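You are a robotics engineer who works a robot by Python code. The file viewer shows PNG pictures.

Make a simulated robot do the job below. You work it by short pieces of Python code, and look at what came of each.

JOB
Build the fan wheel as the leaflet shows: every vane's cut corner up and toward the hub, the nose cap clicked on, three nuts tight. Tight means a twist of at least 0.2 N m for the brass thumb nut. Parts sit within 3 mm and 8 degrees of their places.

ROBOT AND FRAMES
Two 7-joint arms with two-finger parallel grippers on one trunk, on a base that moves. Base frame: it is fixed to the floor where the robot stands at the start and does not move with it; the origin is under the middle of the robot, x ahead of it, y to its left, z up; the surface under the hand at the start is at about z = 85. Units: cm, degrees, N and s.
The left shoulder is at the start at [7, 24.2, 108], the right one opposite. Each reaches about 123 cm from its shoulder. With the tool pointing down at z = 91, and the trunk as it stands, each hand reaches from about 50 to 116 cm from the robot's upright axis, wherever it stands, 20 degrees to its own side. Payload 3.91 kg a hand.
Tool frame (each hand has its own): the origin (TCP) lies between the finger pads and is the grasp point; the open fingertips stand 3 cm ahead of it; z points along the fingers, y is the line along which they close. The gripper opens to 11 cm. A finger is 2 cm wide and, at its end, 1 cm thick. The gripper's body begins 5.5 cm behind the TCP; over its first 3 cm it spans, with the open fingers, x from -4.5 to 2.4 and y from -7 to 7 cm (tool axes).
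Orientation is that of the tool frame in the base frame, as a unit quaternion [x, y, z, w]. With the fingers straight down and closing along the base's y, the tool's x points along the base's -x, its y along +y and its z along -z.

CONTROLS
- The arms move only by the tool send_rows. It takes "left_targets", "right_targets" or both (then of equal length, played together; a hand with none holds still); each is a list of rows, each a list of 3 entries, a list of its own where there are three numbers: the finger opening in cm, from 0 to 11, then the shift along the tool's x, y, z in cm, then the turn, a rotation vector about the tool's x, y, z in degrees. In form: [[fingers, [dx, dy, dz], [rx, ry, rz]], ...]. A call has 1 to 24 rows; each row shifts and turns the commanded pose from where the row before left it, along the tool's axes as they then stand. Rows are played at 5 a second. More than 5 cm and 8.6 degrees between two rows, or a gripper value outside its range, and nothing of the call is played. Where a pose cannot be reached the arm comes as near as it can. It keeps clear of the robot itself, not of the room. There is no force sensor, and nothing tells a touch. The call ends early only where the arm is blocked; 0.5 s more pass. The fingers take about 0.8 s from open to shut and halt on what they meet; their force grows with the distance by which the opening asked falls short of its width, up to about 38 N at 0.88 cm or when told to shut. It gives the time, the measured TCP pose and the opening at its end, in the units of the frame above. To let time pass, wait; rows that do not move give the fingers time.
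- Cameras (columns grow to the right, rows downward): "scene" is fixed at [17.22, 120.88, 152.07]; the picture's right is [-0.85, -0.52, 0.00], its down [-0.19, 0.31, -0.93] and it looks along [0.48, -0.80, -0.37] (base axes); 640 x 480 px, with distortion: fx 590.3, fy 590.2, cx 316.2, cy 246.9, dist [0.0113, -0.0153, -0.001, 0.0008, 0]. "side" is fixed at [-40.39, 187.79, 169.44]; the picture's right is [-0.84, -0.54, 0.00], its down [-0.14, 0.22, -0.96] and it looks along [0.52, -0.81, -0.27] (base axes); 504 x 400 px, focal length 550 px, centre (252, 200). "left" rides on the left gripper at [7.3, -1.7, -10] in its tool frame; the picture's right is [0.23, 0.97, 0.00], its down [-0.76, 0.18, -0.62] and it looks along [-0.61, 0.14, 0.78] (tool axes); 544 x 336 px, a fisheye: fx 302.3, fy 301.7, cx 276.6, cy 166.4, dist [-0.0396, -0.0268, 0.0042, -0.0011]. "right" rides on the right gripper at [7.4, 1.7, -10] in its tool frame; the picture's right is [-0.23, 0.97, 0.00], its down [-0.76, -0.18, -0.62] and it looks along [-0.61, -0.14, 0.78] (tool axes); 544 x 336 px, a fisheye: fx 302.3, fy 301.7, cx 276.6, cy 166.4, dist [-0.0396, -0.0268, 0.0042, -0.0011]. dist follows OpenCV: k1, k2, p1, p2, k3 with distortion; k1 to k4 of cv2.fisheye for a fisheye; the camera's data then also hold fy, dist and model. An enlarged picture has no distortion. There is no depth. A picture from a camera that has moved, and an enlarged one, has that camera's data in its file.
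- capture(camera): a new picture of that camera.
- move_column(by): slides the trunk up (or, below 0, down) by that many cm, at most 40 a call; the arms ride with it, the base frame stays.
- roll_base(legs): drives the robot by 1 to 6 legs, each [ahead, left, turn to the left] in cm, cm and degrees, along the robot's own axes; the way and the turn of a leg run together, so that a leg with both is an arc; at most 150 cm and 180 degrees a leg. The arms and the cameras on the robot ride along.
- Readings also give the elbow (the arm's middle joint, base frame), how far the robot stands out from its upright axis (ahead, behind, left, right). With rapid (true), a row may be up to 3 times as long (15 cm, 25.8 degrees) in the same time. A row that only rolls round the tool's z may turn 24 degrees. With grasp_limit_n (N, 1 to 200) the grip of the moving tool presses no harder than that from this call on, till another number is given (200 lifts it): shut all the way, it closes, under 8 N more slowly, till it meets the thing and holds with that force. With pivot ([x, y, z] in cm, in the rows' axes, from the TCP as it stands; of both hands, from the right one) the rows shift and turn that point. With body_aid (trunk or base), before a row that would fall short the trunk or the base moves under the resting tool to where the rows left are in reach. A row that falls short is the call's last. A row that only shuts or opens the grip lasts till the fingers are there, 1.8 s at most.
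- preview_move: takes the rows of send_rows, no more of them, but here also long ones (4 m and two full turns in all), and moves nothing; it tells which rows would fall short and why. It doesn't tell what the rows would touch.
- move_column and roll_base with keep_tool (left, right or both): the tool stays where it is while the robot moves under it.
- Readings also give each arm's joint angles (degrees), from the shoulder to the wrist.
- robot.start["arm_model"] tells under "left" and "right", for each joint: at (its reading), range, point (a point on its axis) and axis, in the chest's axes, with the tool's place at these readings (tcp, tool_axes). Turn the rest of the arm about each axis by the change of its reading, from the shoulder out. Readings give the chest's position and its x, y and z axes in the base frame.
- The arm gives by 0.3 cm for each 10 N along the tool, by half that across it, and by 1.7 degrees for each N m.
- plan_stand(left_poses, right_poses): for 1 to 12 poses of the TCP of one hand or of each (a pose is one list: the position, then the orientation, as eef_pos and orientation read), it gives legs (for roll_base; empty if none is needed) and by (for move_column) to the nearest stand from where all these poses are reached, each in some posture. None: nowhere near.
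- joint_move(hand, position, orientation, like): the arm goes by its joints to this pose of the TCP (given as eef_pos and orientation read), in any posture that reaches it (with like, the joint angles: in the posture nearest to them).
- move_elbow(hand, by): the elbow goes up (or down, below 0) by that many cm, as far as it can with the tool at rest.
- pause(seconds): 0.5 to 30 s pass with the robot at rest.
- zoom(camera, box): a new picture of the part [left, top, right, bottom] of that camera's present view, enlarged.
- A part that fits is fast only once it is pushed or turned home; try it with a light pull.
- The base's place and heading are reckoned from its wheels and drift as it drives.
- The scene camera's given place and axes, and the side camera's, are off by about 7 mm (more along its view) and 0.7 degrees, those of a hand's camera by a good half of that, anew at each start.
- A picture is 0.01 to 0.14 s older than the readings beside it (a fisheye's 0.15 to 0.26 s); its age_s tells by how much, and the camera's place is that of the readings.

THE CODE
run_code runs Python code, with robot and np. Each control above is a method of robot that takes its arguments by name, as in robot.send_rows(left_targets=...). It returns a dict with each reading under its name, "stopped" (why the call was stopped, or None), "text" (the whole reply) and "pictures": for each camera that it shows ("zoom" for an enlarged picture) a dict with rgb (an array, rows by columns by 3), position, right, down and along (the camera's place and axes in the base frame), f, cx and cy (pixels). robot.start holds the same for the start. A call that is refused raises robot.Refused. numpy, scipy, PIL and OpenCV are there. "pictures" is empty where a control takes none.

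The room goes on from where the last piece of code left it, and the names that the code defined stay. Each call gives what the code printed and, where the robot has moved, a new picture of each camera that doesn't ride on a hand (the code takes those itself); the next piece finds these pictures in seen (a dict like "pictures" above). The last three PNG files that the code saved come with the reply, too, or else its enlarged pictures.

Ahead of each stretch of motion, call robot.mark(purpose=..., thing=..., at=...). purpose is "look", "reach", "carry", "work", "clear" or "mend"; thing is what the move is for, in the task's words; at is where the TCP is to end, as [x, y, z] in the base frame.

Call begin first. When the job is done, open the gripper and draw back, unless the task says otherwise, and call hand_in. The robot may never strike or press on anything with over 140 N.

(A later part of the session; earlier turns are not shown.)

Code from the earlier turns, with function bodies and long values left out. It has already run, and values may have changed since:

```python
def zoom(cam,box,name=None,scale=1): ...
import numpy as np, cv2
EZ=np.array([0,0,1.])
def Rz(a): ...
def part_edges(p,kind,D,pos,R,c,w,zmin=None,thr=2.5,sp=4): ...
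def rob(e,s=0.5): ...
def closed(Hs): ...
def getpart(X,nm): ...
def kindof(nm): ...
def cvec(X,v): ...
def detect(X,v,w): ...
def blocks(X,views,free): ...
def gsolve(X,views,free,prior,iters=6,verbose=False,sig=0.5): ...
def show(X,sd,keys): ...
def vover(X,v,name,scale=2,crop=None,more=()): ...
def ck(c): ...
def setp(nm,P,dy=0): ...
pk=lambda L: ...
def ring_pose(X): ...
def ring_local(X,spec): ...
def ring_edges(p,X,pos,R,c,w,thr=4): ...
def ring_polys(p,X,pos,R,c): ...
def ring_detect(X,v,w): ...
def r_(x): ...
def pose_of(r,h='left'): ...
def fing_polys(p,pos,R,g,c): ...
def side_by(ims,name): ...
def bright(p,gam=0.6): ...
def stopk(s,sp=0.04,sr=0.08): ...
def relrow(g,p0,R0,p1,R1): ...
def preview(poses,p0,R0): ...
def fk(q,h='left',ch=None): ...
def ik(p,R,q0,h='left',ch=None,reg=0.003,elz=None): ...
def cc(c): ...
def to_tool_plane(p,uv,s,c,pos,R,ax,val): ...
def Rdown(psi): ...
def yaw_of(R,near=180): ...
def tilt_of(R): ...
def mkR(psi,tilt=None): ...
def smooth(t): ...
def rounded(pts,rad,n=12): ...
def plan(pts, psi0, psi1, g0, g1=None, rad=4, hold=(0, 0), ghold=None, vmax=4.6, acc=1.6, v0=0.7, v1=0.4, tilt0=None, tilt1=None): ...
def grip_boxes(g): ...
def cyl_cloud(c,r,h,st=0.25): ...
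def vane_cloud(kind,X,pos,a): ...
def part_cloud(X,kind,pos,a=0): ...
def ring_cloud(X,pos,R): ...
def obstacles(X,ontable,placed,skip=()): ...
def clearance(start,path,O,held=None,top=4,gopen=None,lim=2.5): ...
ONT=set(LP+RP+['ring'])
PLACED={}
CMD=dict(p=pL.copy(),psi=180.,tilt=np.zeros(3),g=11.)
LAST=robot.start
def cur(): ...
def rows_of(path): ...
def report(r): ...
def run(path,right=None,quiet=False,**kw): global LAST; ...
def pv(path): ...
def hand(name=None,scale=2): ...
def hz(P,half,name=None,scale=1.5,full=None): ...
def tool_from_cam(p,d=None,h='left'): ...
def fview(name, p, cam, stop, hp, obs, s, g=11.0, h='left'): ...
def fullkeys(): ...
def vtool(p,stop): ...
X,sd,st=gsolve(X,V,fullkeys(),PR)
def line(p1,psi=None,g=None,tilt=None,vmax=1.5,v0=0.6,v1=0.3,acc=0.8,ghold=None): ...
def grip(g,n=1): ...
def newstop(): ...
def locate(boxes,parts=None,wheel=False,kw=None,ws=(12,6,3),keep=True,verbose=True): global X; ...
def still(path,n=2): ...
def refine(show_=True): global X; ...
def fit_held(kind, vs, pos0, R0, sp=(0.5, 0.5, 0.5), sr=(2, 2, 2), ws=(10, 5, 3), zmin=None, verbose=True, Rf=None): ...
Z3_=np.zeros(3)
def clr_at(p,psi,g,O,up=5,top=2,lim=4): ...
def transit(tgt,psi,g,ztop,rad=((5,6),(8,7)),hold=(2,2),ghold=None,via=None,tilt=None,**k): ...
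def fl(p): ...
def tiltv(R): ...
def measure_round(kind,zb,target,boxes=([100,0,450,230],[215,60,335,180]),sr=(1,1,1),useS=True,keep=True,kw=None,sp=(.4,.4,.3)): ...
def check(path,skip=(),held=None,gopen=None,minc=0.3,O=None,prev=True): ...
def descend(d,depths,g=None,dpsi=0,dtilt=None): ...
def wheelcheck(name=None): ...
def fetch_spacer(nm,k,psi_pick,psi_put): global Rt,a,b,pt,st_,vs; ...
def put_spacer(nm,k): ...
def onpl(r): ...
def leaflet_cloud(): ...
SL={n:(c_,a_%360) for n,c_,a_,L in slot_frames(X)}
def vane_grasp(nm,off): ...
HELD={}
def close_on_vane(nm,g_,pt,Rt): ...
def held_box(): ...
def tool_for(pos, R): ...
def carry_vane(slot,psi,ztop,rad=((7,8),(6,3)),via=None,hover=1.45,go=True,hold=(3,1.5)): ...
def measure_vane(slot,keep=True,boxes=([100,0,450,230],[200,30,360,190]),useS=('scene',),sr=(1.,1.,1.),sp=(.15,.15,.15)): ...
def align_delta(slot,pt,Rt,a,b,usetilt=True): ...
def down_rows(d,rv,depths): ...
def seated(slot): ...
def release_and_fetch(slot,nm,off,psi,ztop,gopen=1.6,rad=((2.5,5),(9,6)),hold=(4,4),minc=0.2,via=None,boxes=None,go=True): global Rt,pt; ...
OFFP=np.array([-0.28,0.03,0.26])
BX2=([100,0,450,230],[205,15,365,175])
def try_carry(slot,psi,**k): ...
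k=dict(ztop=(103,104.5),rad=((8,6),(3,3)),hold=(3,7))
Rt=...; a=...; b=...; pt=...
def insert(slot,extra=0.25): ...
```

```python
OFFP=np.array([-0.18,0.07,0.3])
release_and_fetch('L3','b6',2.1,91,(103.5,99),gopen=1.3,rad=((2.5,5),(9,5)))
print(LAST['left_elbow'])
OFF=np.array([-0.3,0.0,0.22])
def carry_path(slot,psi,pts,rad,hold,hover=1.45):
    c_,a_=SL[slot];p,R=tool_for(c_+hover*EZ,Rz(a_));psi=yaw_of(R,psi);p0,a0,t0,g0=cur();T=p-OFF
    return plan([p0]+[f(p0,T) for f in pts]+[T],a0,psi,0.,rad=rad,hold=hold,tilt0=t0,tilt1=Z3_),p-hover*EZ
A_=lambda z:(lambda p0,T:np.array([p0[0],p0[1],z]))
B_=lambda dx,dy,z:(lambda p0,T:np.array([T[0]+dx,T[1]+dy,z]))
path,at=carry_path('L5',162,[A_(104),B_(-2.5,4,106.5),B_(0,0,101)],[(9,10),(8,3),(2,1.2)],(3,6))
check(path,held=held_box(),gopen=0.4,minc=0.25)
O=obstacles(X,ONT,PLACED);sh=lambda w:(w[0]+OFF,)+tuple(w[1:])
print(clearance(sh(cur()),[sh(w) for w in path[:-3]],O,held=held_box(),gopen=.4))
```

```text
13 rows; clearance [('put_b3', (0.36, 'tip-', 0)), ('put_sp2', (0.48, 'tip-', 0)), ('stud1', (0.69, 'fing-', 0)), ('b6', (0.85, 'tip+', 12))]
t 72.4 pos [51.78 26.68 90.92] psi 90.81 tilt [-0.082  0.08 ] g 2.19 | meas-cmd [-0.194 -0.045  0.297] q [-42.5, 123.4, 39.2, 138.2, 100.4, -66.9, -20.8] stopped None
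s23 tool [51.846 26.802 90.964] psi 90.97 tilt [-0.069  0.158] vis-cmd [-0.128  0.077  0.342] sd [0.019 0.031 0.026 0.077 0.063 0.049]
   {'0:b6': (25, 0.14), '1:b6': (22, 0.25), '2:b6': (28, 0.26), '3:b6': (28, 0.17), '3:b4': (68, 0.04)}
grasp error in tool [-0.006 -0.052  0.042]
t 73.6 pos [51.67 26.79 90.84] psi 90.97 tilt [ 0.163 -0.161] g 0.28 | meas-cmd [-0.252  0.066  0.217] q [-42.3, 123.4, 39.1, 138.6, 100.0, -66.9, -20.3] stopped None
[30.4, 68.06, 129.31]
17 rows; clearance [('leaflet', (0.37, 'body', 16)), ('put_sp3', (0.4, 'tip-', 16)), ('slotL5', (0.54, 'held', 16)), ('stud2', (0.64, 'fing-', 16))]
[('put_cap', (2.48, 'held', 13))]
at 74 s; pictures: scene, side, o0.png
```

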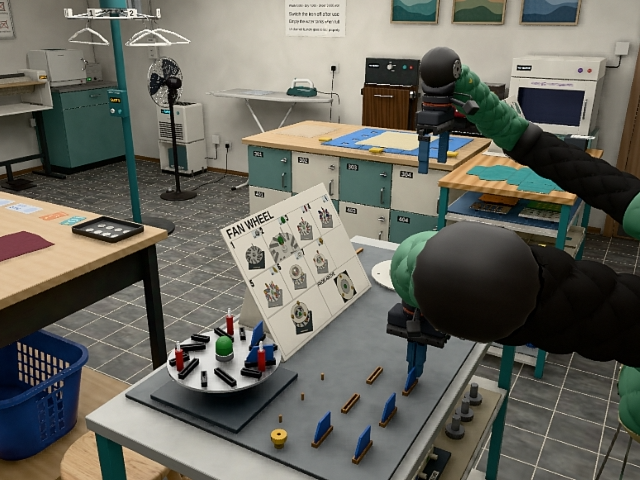

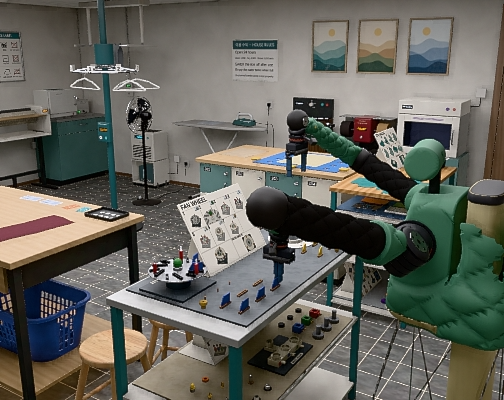

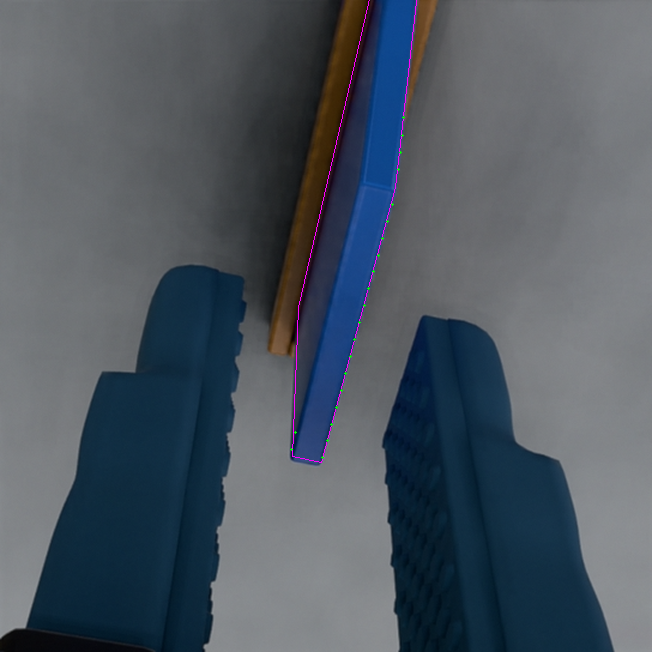

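```python
OFF=np.array([-0.3,-0.2,0.22])
path,at=carry_path('L5',162,[A_(104),B_(-2.5,4,106.5),B_(0,0,101)],[(9,10),(8,3),(2,1.2)],(3,6))
path=path[:-1]+[tuple((x+y)/2 for x,y in zip(path[-2],path[-1])),path[-1]]
robot.mark(purpose='carry',thing='blue vane',at=fl(at))
run(still(path))
pt,Rt,a,b=measure_vane('L5',boxes=BX2)
print(clearance((pt,yaw_of(Rt),Z3_,.4),[(pt,yaw_of(Rt),Z3_,.4)],{'l':leaflet_cloud()}))
zoom('scene',[170,200,300,360],'w.png',1.6);
```

```text
t 77.9 pos [88.84 41.21 99.43] psi 162.05 tilt [-0.226  0.036] g 0.28 | meas-cmd [-0.036 -0.064  0.288] q [-51.8, 139.2, 39.3, 82.4, 122.1, -72.8, 5.9] stopped None
s24 tool [88.814 41.283 99.404] psi 162.08 tilt [-0.23  -0.002] vis-cmd [-0.062  0.009  0.262] sd [0.021 0.022 0.011 0.067 0.06  0.039]
   {'0:wheel': (152, 0.12), '1:wheel': (84, 0.31)}
b at [86.811 41.91  94.192] x [ 0.006 -0.008  0.05   0.318  0.474  0.353] sd [0.024 0.012 0.127 0.121 0.5   0.082] [(109, 0.08)]
b at [86.801 41.908 94.261] x [ 0.015 -0.013 -0.019  0.256  0.398  0.344] sd [0.008 0.002 0.005 0.048 0.21  0.069] [(113, 0.09), (53, 0.13)]
hand vane in slot frame [0.157 0.254 1.441] rot [-0.376  0.467 -0.214]
all  vane in slot frame [0.148 0.248 1.51 ] rot [-0.314  0.392 -0.204]
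[('l', (0.58, 'body', 0))]
at 78 s; pictures: scene, side, o2.png, o1.png, w.png
```

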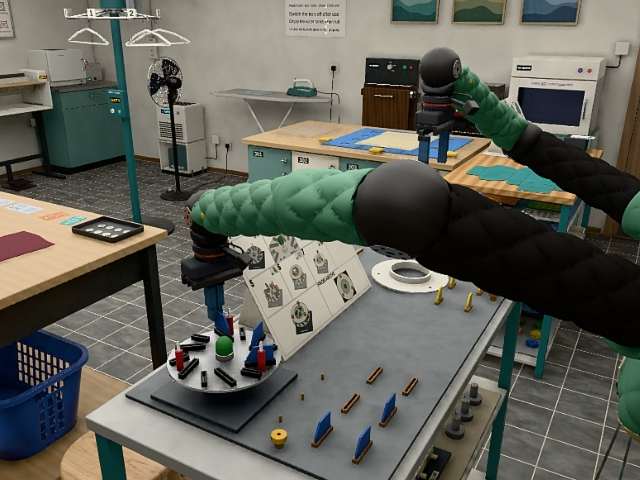

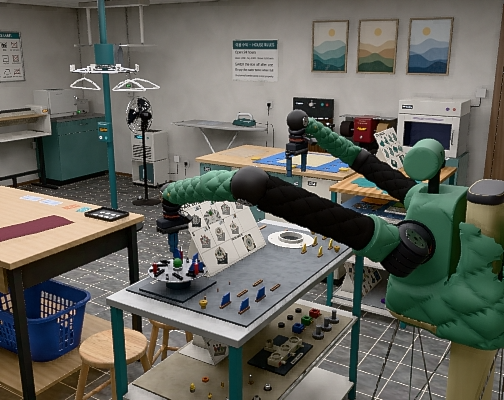

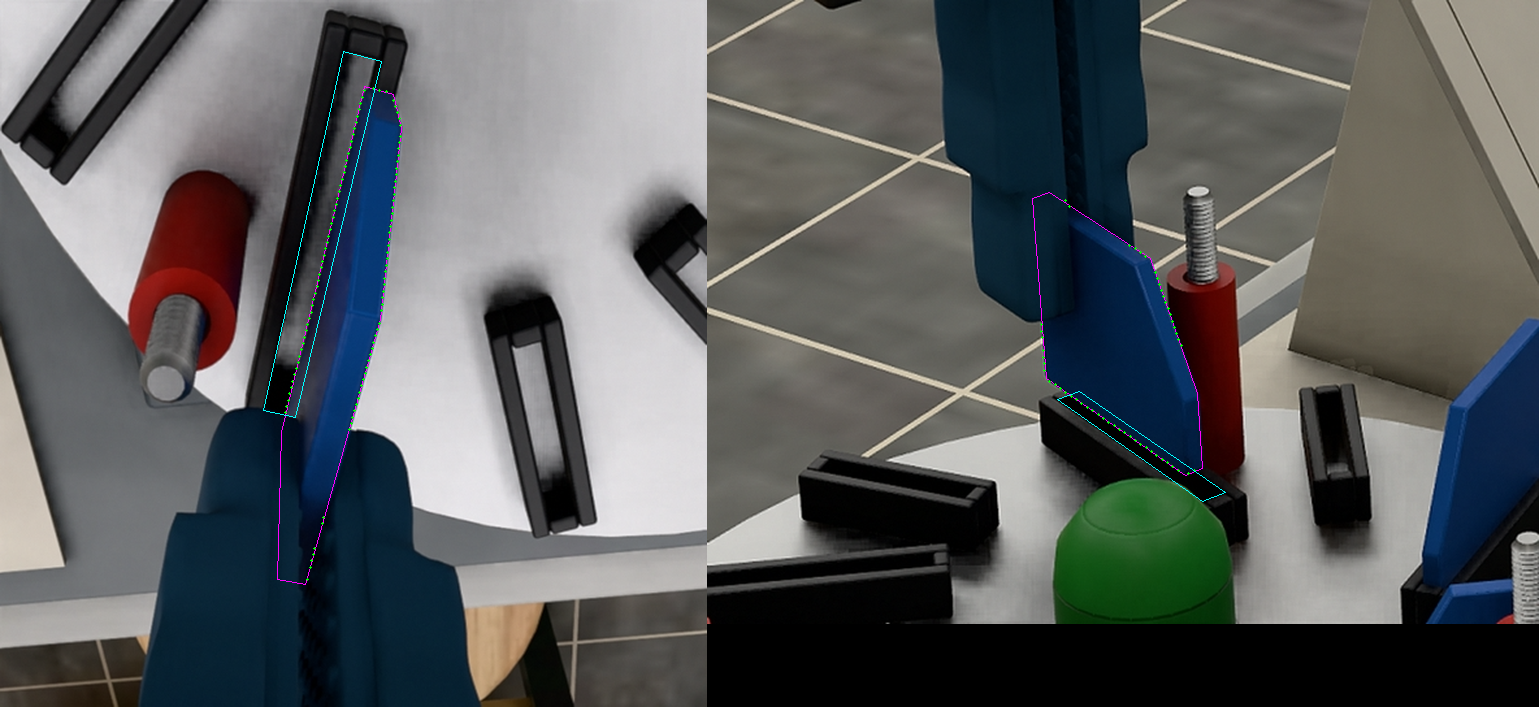

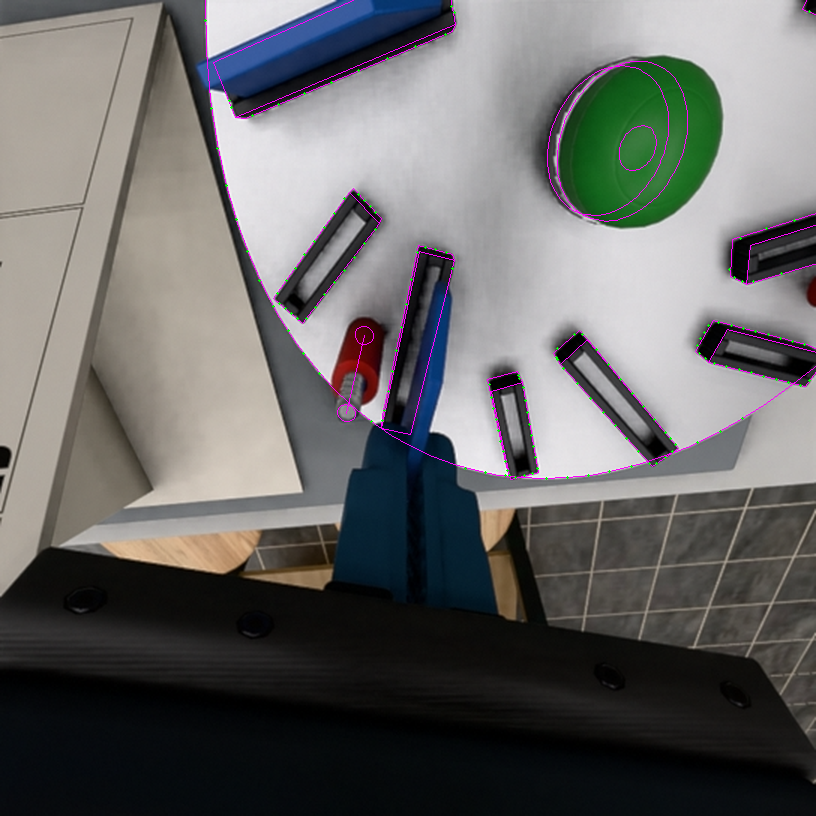

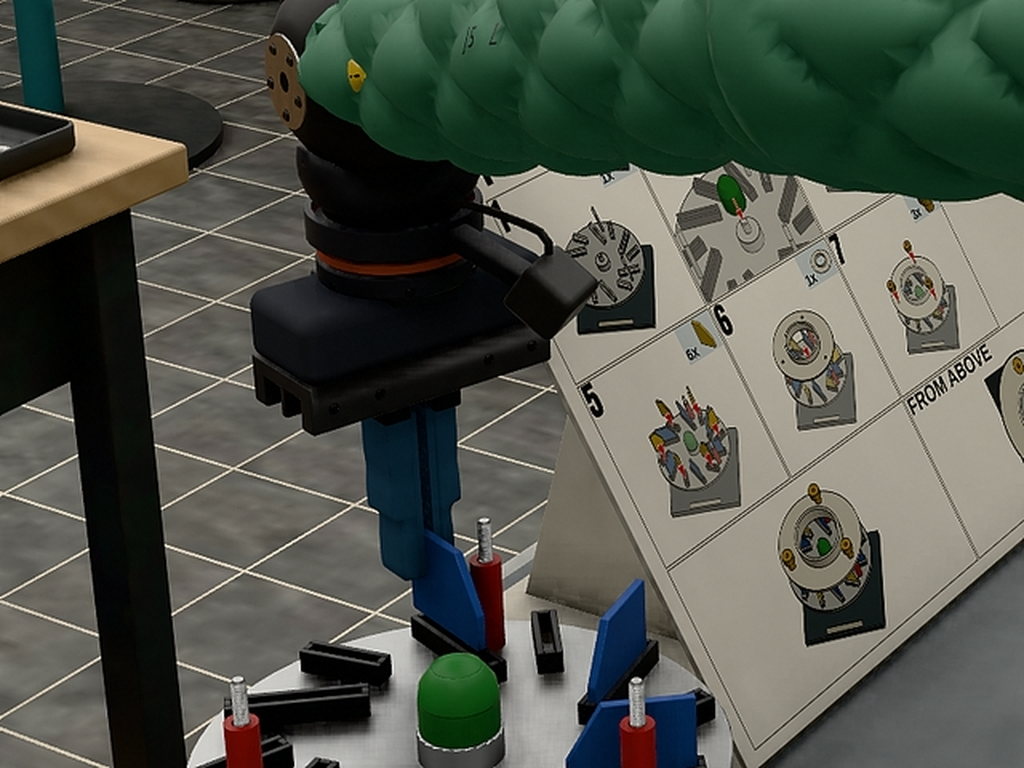

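```python
def insert(slot,extra=0.25,usetilt=False):
    d,rv,h=align_delta(slot,pt,Rt,a,b,usetilt)
    z=[0.05,0.2,0.42,0.7,1.05,h,h+extra]
    if np.linalg.norm(d)>0.2: z=[0.02]+z
    r=run(still(down_rows(d,rv,z)))
    e=seated(slot);return e
insert('L5')
```

```text
t 79.9 pos [88.6  41.04 98.04] psi 162.05 tilt [-0.113  0.018] g 0.28 | meas-cmd [-0.06  -0.051  0.658] q [-52.5, 139.0, 39.0, 83.1, 121.5, -71.5, 6.5] stopped None
s25 tool [88.532 41.092 97.939] psi 162.05 tilt [-0.112 -0.01 ] vis-cmd [-0.129  0.001  0.557] sd [0.022 0.023 0.015 0.074 0.065 0.046]
   {'0:wheel': (140, 0.16)}
vane by the hand, in slot frame [-0.064 -0.01   0.047]
at 80 s; pictures: scene, side, w.png
```

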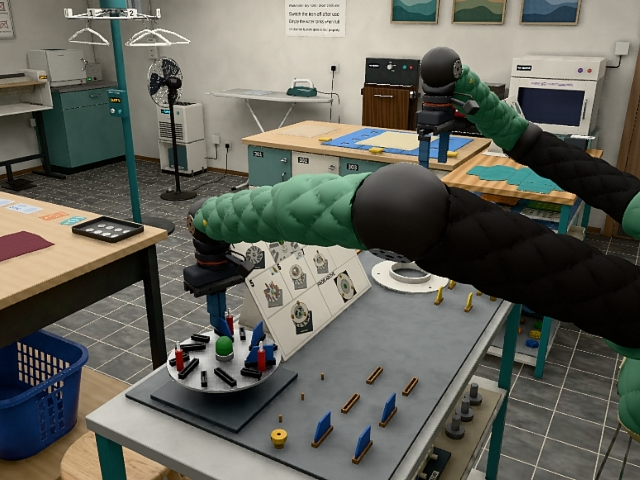

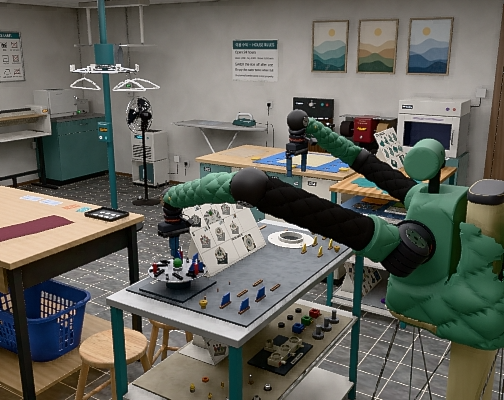

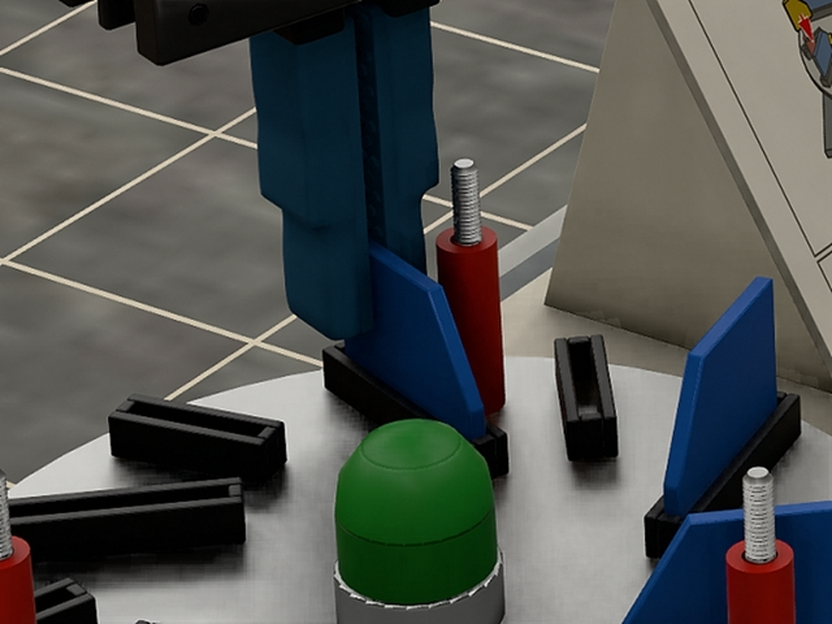

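```python
OFF=np.array([-0.13,0.0,0.28]);OFFP=np.array([-0.13,0.08,0.33])
release_and_fetch('L5','b4',0.6,91,(102.6,100),gopen=1.3,rad=((2.3,3),(4,8),(10,6)),via=[np.array([82,46,104.5])],hold=(7,4))
OFF=np.array([-0.15,0.0,0.25])
path,at=carry_path('L0',222,[A_(105),B_(0,0,106)],[(10,10),(8,4)],(3,3))
check(path,held=held_box(),gopen=0.4,minc=0.4)
robot.mark(purpose='carry',thing='blue vane',at=fl(at))
run(still(path))
pt,Rt,a,b=measure_vane('L0')
```

```text
16 rows; clearance [('put_sp3', (0.28, 'tip-', 0)), ('leaflet', (0.39, 'body', 0)), ('stud2', (0.4, 'tip-', 1)), ('put_b6', (0.45, 'tip-', 0))]
t 84.6 pos [51.44 38.58 90.79] psi 90.97 tilt [-0.162 -0.001] g 2.2 | meas-cmd [-0.277 -0.121  0.197] q [-33.8, 105.5, 31.5, 136.1, 96.3, -78.2, -35.2] stopped None
s26 tool [51.441 38.76  90.914] psi 91.00 tilt [-0.142 -0.046] vis-cmd [-0.277  0.059  0.321] sd [0.009 0.018 0.013 0.063 0.038 0.03 ]
   {'0:b4': (27, 0.13), '1:b4': (24, 0.23), '2:b4': (29, 0.31), '3:b4': (28, 0.27), '3:nut1': (105, 0.31), '3:b2': (52, 0.07), '3:b1': (71, 0.08)}
grasp error in tool [ 0.018  0.147 -0.009]
t 85.5 pos [51.66 38.6  90.8 ] psi 90.97 tilt [-0.163  0.161] g 0.28 | meas-cmd [-0.204 -0.103  0.207] q [-34.0, 105.9, 31.5, 135.8, 96.7, -78.0, -35.3] stopped None
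21 rows; clearance [('slotL0', (0.55, 'held', 20)), ('plate', (1.45, 'held', 20)), ('slotS5', (1.8, 'held', 20))]
t 90.4 pos [89.75 48.9  99.13] psi 221.84 tilt [ 0.255 -0.025] g 0.28 | meas-cmd [ 0.06  -0.184  0.068] q [-50.0, 138.8, 32.1, 77.5, 126.0, -71.5, 57.0] stopped None
s27 tool [89.66  48.964 99.229] psi 221.82 tilt [ 0.199 -0.044] vis-cmd [-0.029 -0.12   0.167] sd [0.02  0.022 0.011 0.068 0.056 0.037]
   {'0:wheel': (156, 0.18), '1:wheel': (80, 0.39)}
b at [89.17  48.518 94.133] x [ 0.046 -0.012 -0.016  0.202 -0.364  0.403] sd [0.037 0.013 0.129 0.142 0.836 0.128] [(77, 0.16)]
b at [89.171 48.521 94.094] x [ 0.044 -0.01   0.023  0.303  0.396  0.417] sd [0.006 0.004 0.004 0.072 0.144 0.117] [(78, 0.2), (99, 0.51)]
hand vane in slot frame [-0.035 -0.172  1.382] rot [-0.128 -0.386 -0.638]
all  vane in slot frame [-0.033 -0.17   1.343] rot [-0.226  0.375 -0.651]
at 90 s; pictures: scene, side, o0.png, o2.png, o1.png
```

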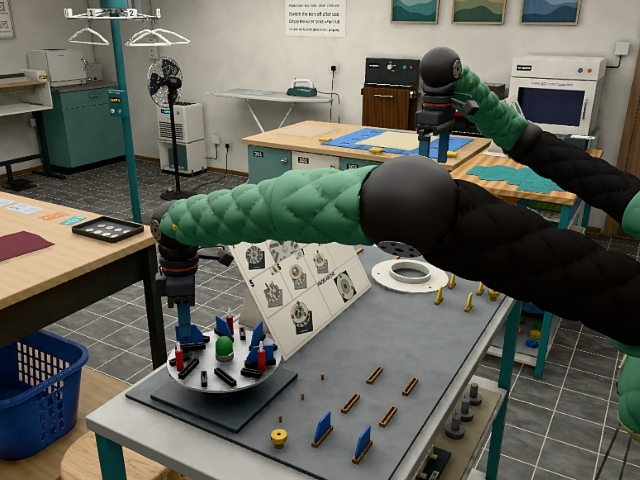

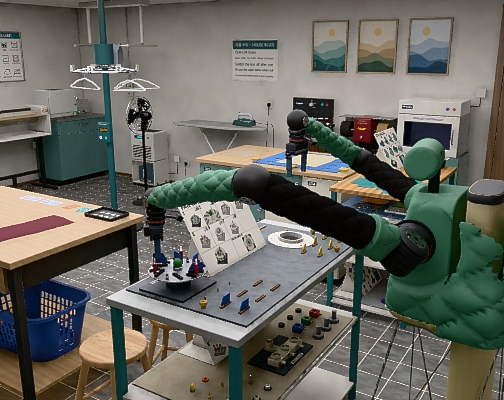

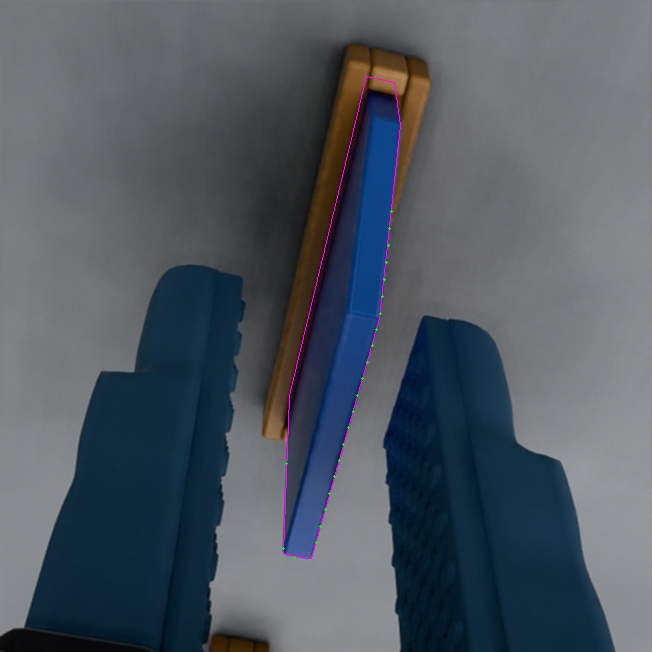

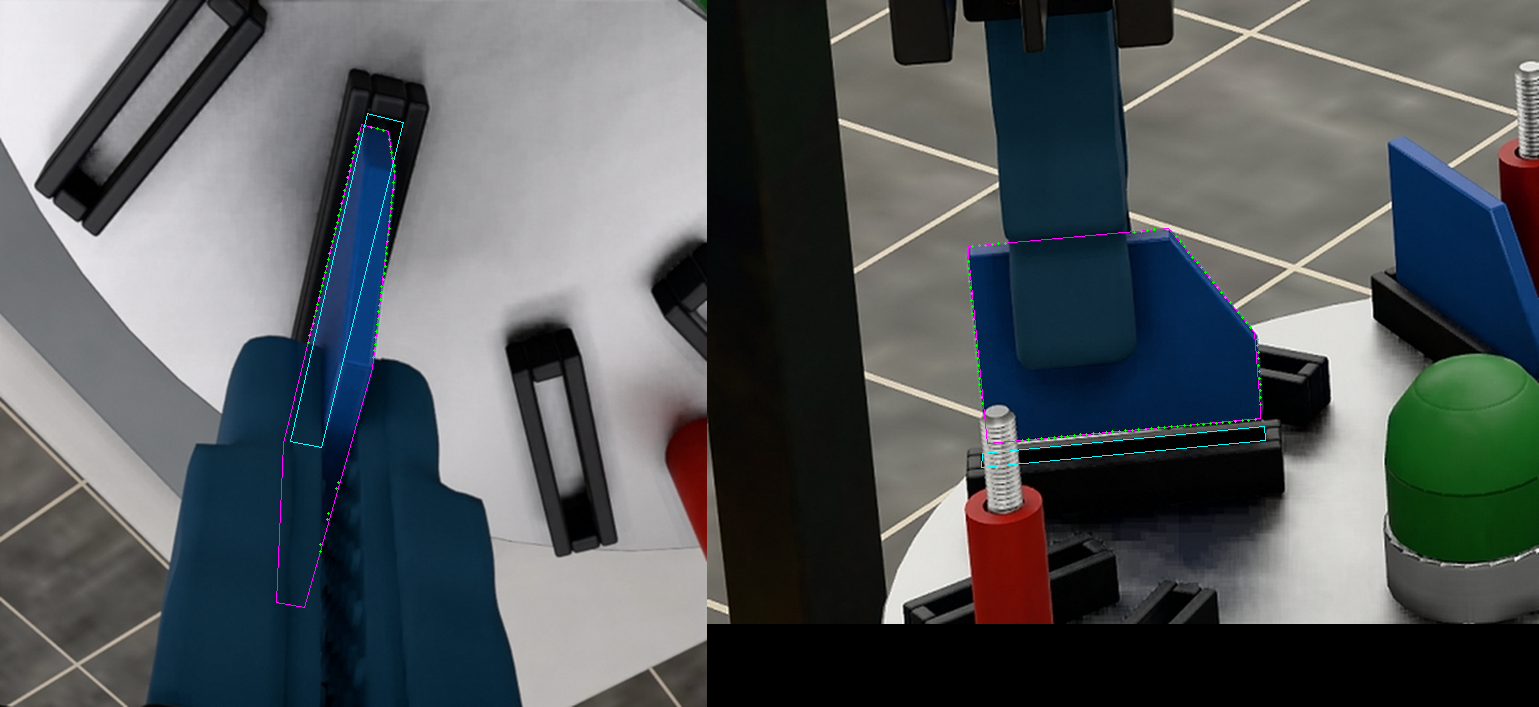

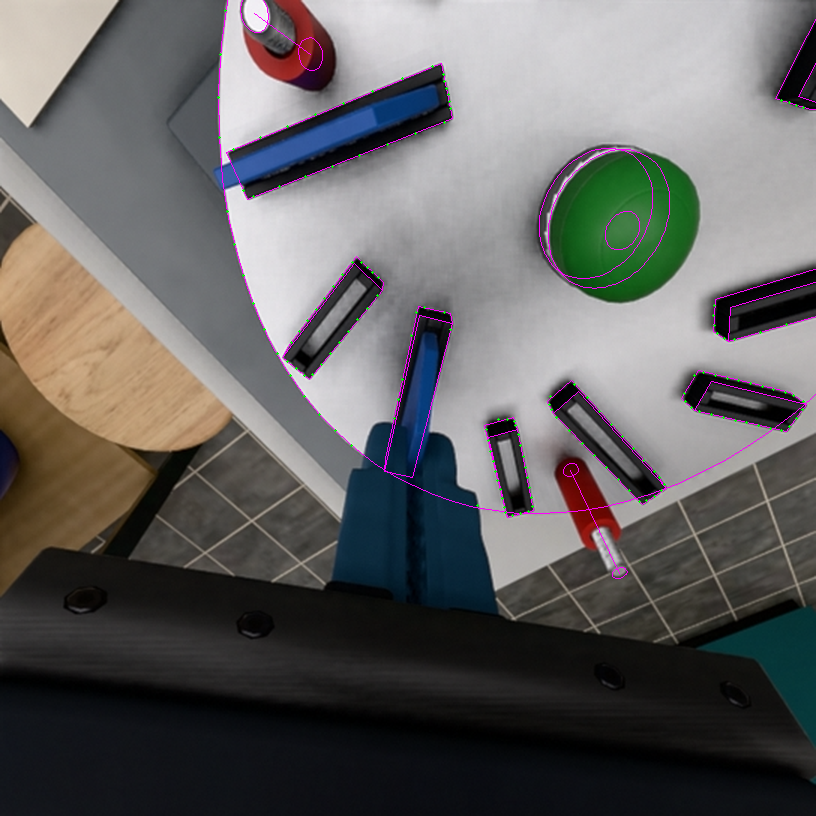

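```python
insert('L0')
print(LAST['text'])
```

```text
t 92.2 pos [89.62 49.23 97.84] psi 222.71 tilt [-0.065 -0.149] g 0.28 | meas-cmd [ 0.025 -0.008  0.371] q [-50.7, 138.5, 31.9, 77.9, 125.7, -70.2, 57.9] stopped None
s28 tool [89.537 49.146 97.895] psi 222.73 tilt [-0.031 -0.2  ] vis-cmd [-0.059 -0.092  0.426] sd [0.021 0.022 0.014 0.074 0.061 0.043]
   {'0:wheel': (147, 0.11)}
vane by the hand, in slot frame [-0.006  0.013  0.01 ]
t: 92.2
left_eef_pos: [89.62, 49.23, 97.84]
left_orientation: [-0.364, 0.931, -0.001, 0.001]
left_grip_width: 0.28
left_joint angles: [-50.7, 138.5, 31.9, 77.9, 125.7, -70.2, 57.9]
left_elbow: [41.12, 58.68, 132.27]
right_eef_pos: [63.62, -7.57, 122.99]
right_orientation: [0.0, 1.0, 0.0, -0.001]
right_grip_width: 11.02
right_joint angles: [103.2, 33.5, -66.2, 107.8, -68.7, 115.2, -98.6]
right_elbow: [52.09, -51.21, 120.29]
left joints allow a turn about the tool's z of: [230.0, -120.0]
trunk travel left (down, up): [-52.5, 41.5]
robot x, y, heading: [0.13, -0.02, -0.2]
stands out: [95.3, 27.0, 68.3, 60.2]
chest position: [1.18, -0.05, 108.0]
chest axes: [[1.0, -0.0001, -0.0099], [0.0001, 1.0, -0.0012], [0.0099, 0.0012, 1.0]]
at 92 s; pictures: scene, side, w.png
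```

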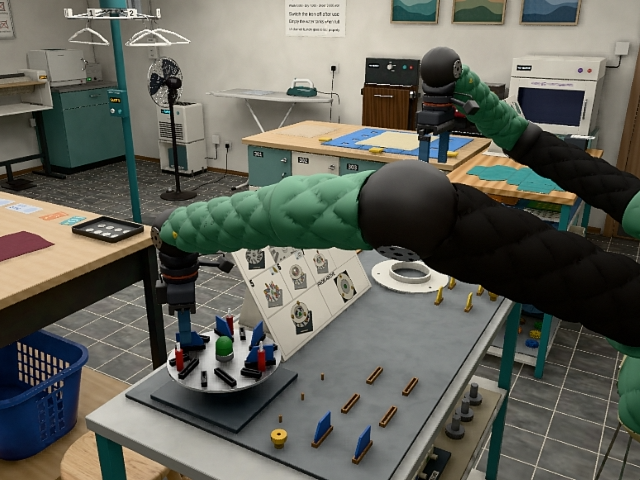

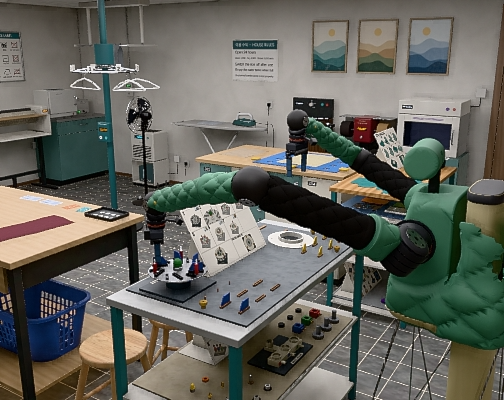

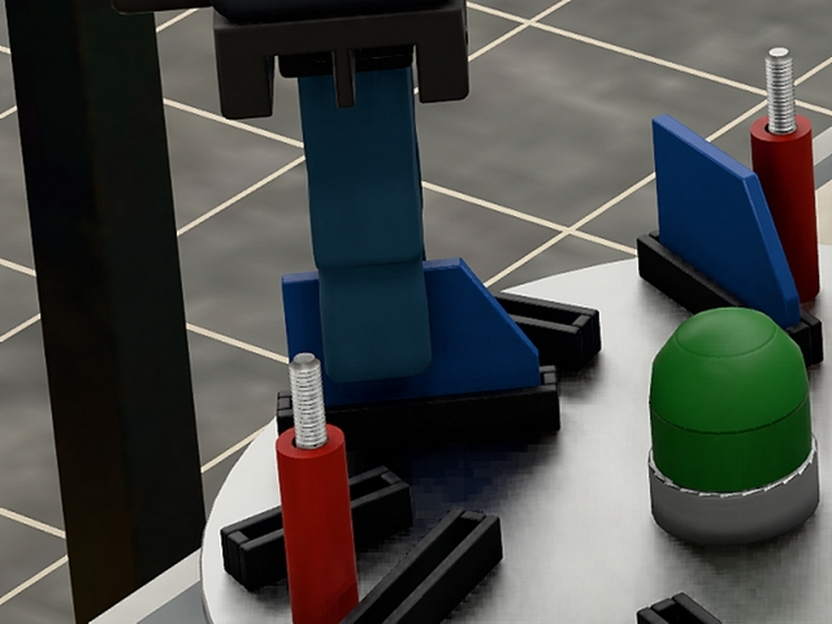

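```python
OFF=np.array([-0.06,-0.09,0.2]);OFFP=np.array([-0.15,0.05,0.28])
release_and_fetch('L0','b2',-0.1,271,(103.5,101),gopen=1.6,rad=((3,5),(10,6)),hold=(4,4))
print(LAST['left_elbow'])
OFF=np.array([-0.15,0.0,0.25])
path,at=carry_path('L2',162,[A_(103.5),B_(0,0,104)],[(9,9),(7,3.5)],(3,2.5))
check(path,held=held_box(),gopen=0.4,minc=0.4)
robot.mark(purpose='carry',thing='blue vane',at=fl(at))
run(still(path))
pt,Rt,a,b=measure_vane('L2')
```

```text
15 rows; clearance [('put_b4', (0.54, 'tip-', 0)), ('b2', (0.81, 'tip+', 13)), ('stud1', (0.86, 'tip-', 6)), ('slotL0', (1.65, 'tip-', 0))]
t 97.0 pos [51.48 49.85 90.86] psi 271.13 tilt [-0.164  0.16 ] g 2.17 | meas-cmd [-0.061 -0.07   0.217] q [-2.9, 117.9, -10.1, 130.4, 104.4, -62.5, 126.2] stopped None
s29 tool [51.42  49.857 90.896] psi 271.20 tilt [-0.093  0.224] vis-cmd [-0.121 -0.063  0.253] sd [0.016 0.02  0.012 0.074 0.059 0.055]
   {'0:b2': (21, 0.05), '0:b1': (31, 0.08), '1:b2': (20, 0.18), '2:nut1': (48, 0.34), '2:b2': (18, 0.11), '2:b1': (28, 0.12), '3:b2': (19, 0.15)}
grasp error in tool [-0.113  0.026 -0.027]
t 98.2 pos [51.48 49.85 90.88] psi 271.13 tilt [-0.08  -0.082] g 0.25 | meas-cmd [-0.034 -0.069  0.237] q [-2.8, 117.9, -10.2, 130.5, 104.2, -62.3, 126.4] stopped None
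[12.24, 72.13, 132.57]
17 rows; clearance [('slotL2', (0.54, 'held', 16)), ('plate', (1.45, 'held', 16)), ('slotS1', (1.8, 'held', 16))]
t 102.6 pos [77.13 53.09 99.36] psi 162.05 tilt [-0.06   0.357] g 0.25 | meas-cmd [-0.047  0.09   0.316] q [-38.4, 125.3, 28.7, 95.3, 116.3, -73.6, 3.7] stopped None
s30 tool [77.127 53.056 99.312] psi 162.16 tilt [0.035 0.253] vis-cmd [-0.049  0.056  0.268] sd [0.018 0.023 0.01  0.067 0.048 0.037]
   {'0:wheel': (131, 0.26), '1:wheel': (67, 0.33)}
b at [77.144 53.039 94.178] x [-0.022  0.013  0.041 -0.13  -0.053 -0.034] sd [0.042 0.014 0.134 0.134 0.36  0.133] [(66, 0.16)]
b at [77.115 53.047 94.215] x [ 0.008  0.012  0.004 -0.226 -0.084 -0.156] sd [0.008 0.003 0.006 0.069 0.178 0.08 ] [(67, 0.18), (68, 0.08)]
hand vane in slot frame [-0.086 -0.073  1.427] rot [ 0.139 -0.109 -0.003]
all  vane in slot frame [-0.056 -0.072  1.464] rot [ 0.043 -0.078  0.119]
at 103 s; pictures: scene, side, o0.png, o2.png, o1.png
```

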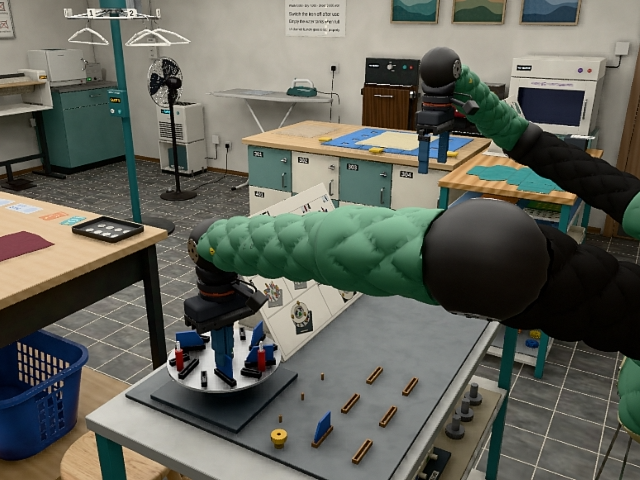

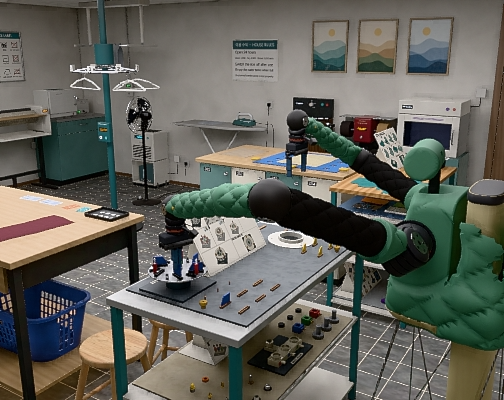

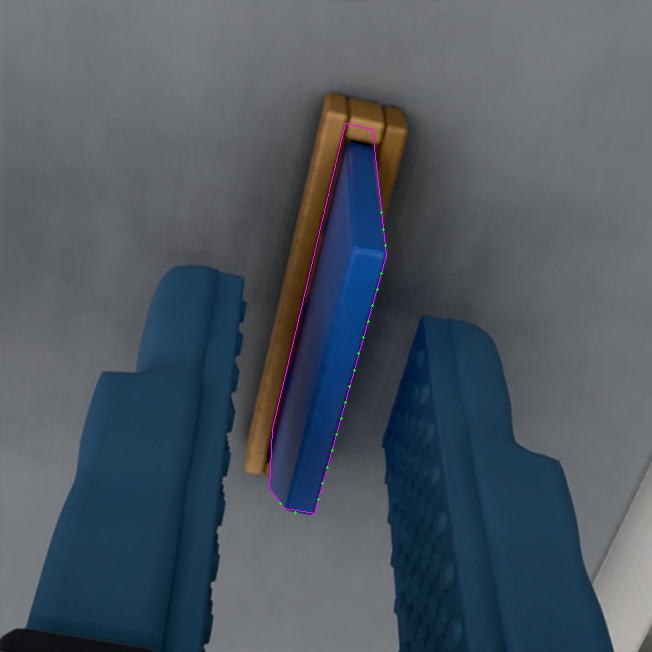

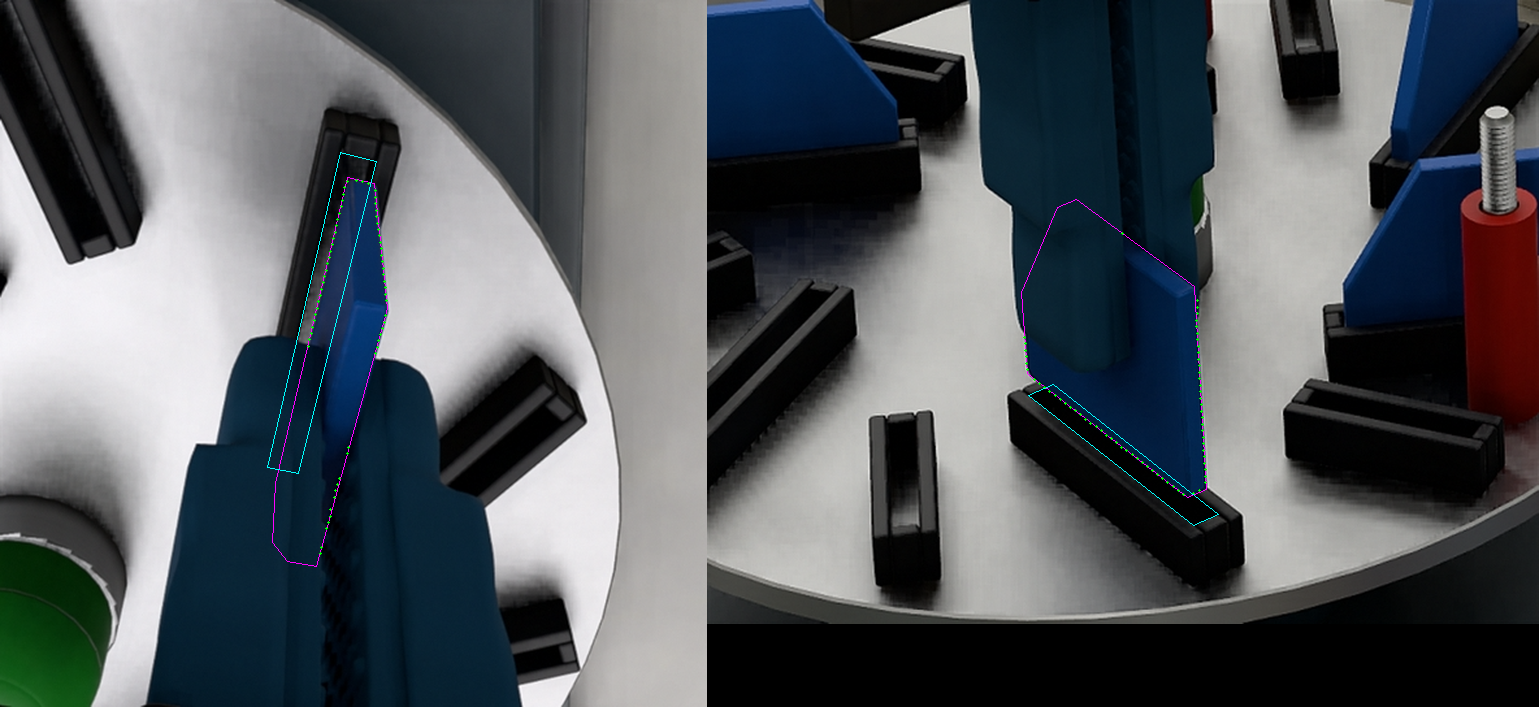

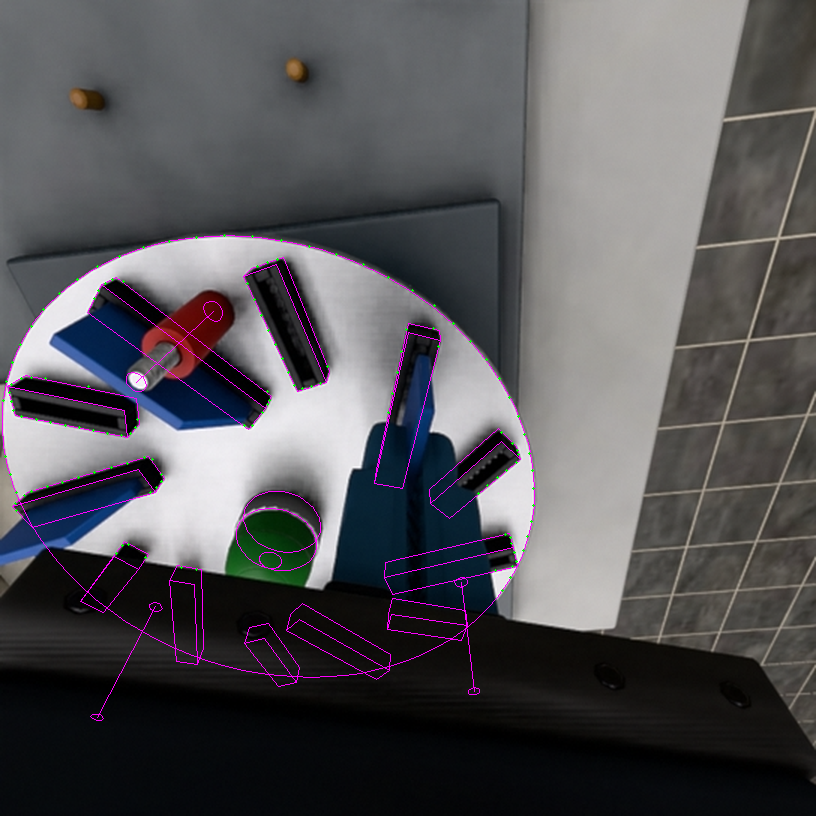

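```python
e=insert('L2')
assert abs(e[2])<0.12
OFF=np.array([-0.08,0.03,0.28]);OFFP=np.array([-0.18,0.05,0.28])
release_and_fetch('L2','b1',2.1,91,(104,101),gopen=1.6,rad=((3,5),(9,6)),hold=(4,4))
OFF=np.array([-0.1,-0.03,0.25])
path,at=carry_path('L1',282,[A_(104.5),B_(-2,0,105.5),B_(0,0,101)],[(9,9),(7,2),(2,1.2)],(2,5))
check(path,held=held_box(),gopen=0.4,minc=0.3)
robot.mark(purpose='carry',thing='blue vane',at=fl(at))
run(still(path))
pt,Rt,a,b=measure_vane('L1',boxes=BX2)
```

```text
t 104.5 pos [76.95 53.02 97.95] psi 162.05 tilt [0.131 0.095] g 0.25 | meas-cmd [-0.151  0.071  0.621] q [-39.2, 125.1, 28.4, 95.9, 115.6, -72.3, 4.1] stopped None
s31 tool [76.952 52.984 97.935] psi 162.19 tilt [0.142 0.101] vis-cmd [-0.149  0.036  0.606] sd [0.024 0.025 0.016 0.075 0.066 0.053]
   {'0:wheel': (110, 0.19)}
vane by the hand, in slot frame [0.079 0.037 0.088]
14 rows; clearance [('put_b2', (0.58, 'tip+', 0)), ('b1', (0.8, 'tip-', 12)), ('slotL2', (1.59, 'tip+', 0)), ('slotS2', (1.83, 'tip-', 0))]
t 108.8 pos [59.08 47.78 90.84] psi 91.13 tilt [-0.082  0.08 ] g 2.15 | meas-cmd [-0.024 -0.081  0.197] q [-30.2, 105.8, 25.2, 123.0, 98.0, -77.3, -49.4] stopped None
s32 tool [59.035 47.961 90.953] psi 91.06 tilt [-0.153 -0.143] vis-cmd [-0.069  0.1    0.311] sd [0.018 0.021 0.018 0.078 0.072 0.046]
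   {'0:nut1': (34, 0.92), '0:b1': (27, 0.17), '1:b1': (23, 0.33), '2:b1': (31, 0.25), '3:nut1': (52, 0.38), '3:b1': (31, 0.23)}
grasp error in tool [-0.048 -0.112  0.03 ]
t 109.8 pos [58.89 47.73 90.89] psi 90.97 tilt [-0.242 -0.083] g 0.28 | meas-cmd [-0.102 -0.129  0.248] q [-30.0, 105.5, 25.1, 123.2, 97.9, -77.5, -49.4] stopped None
28 rows; clearance [('put_sp1', (0.38, 'tip-', 27)), ('slotL1', (0.55, 'held', 27)), ('stud0', (0.6, 'fing-', 27)), ('plate', (1.45, 'held', 27))]
t 116.3 pos [83.82 56.27 99.35] psi 281.86 tilt [-0.089  0.072] g 0.28 | meas-cmd [-0.158 -0.075  0.249] q [-41.8, 134.2, 22.4, 82.9, 127.1, -69.3, 112.8] stopped None
s33 tool [83.808 56.426 99.357] psi 282.11 tilt [-0.105  0.104] vis-cmd [-0.171  0.081  0.257] sd [0.022 0.022 0.012 0.069 0.062 0.04 ]
   {'0:wheel': (139, 0.11), '1:wheel': (82, 0.46)}
b at [84.246 54.353 94.196] x [0.045 0.008 0.019 0.149 0.507 0.235] sd [0.024 0.012 0.127 0.122 0.512 0.084] [(103, 0.09)]
b at [84.252 54.348 94.253] x [ 0.051  0.003 -0.037  0.097  0.353  0.242] sd [0.006 0.002 0.005 0.051 0.203 0.078] [(102, 0.08), (53, 0.08)]
hand vane in slot frame [0.056 0.053 1.446] rot [-0.166  0.744 -0.242]
all  vane in slot frame [0.051 0.047 1.503] rot [-0.114  0.59  -0.249]
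at 116 s; pictures: scene, side, o0.png, o2.png, o1.png
```

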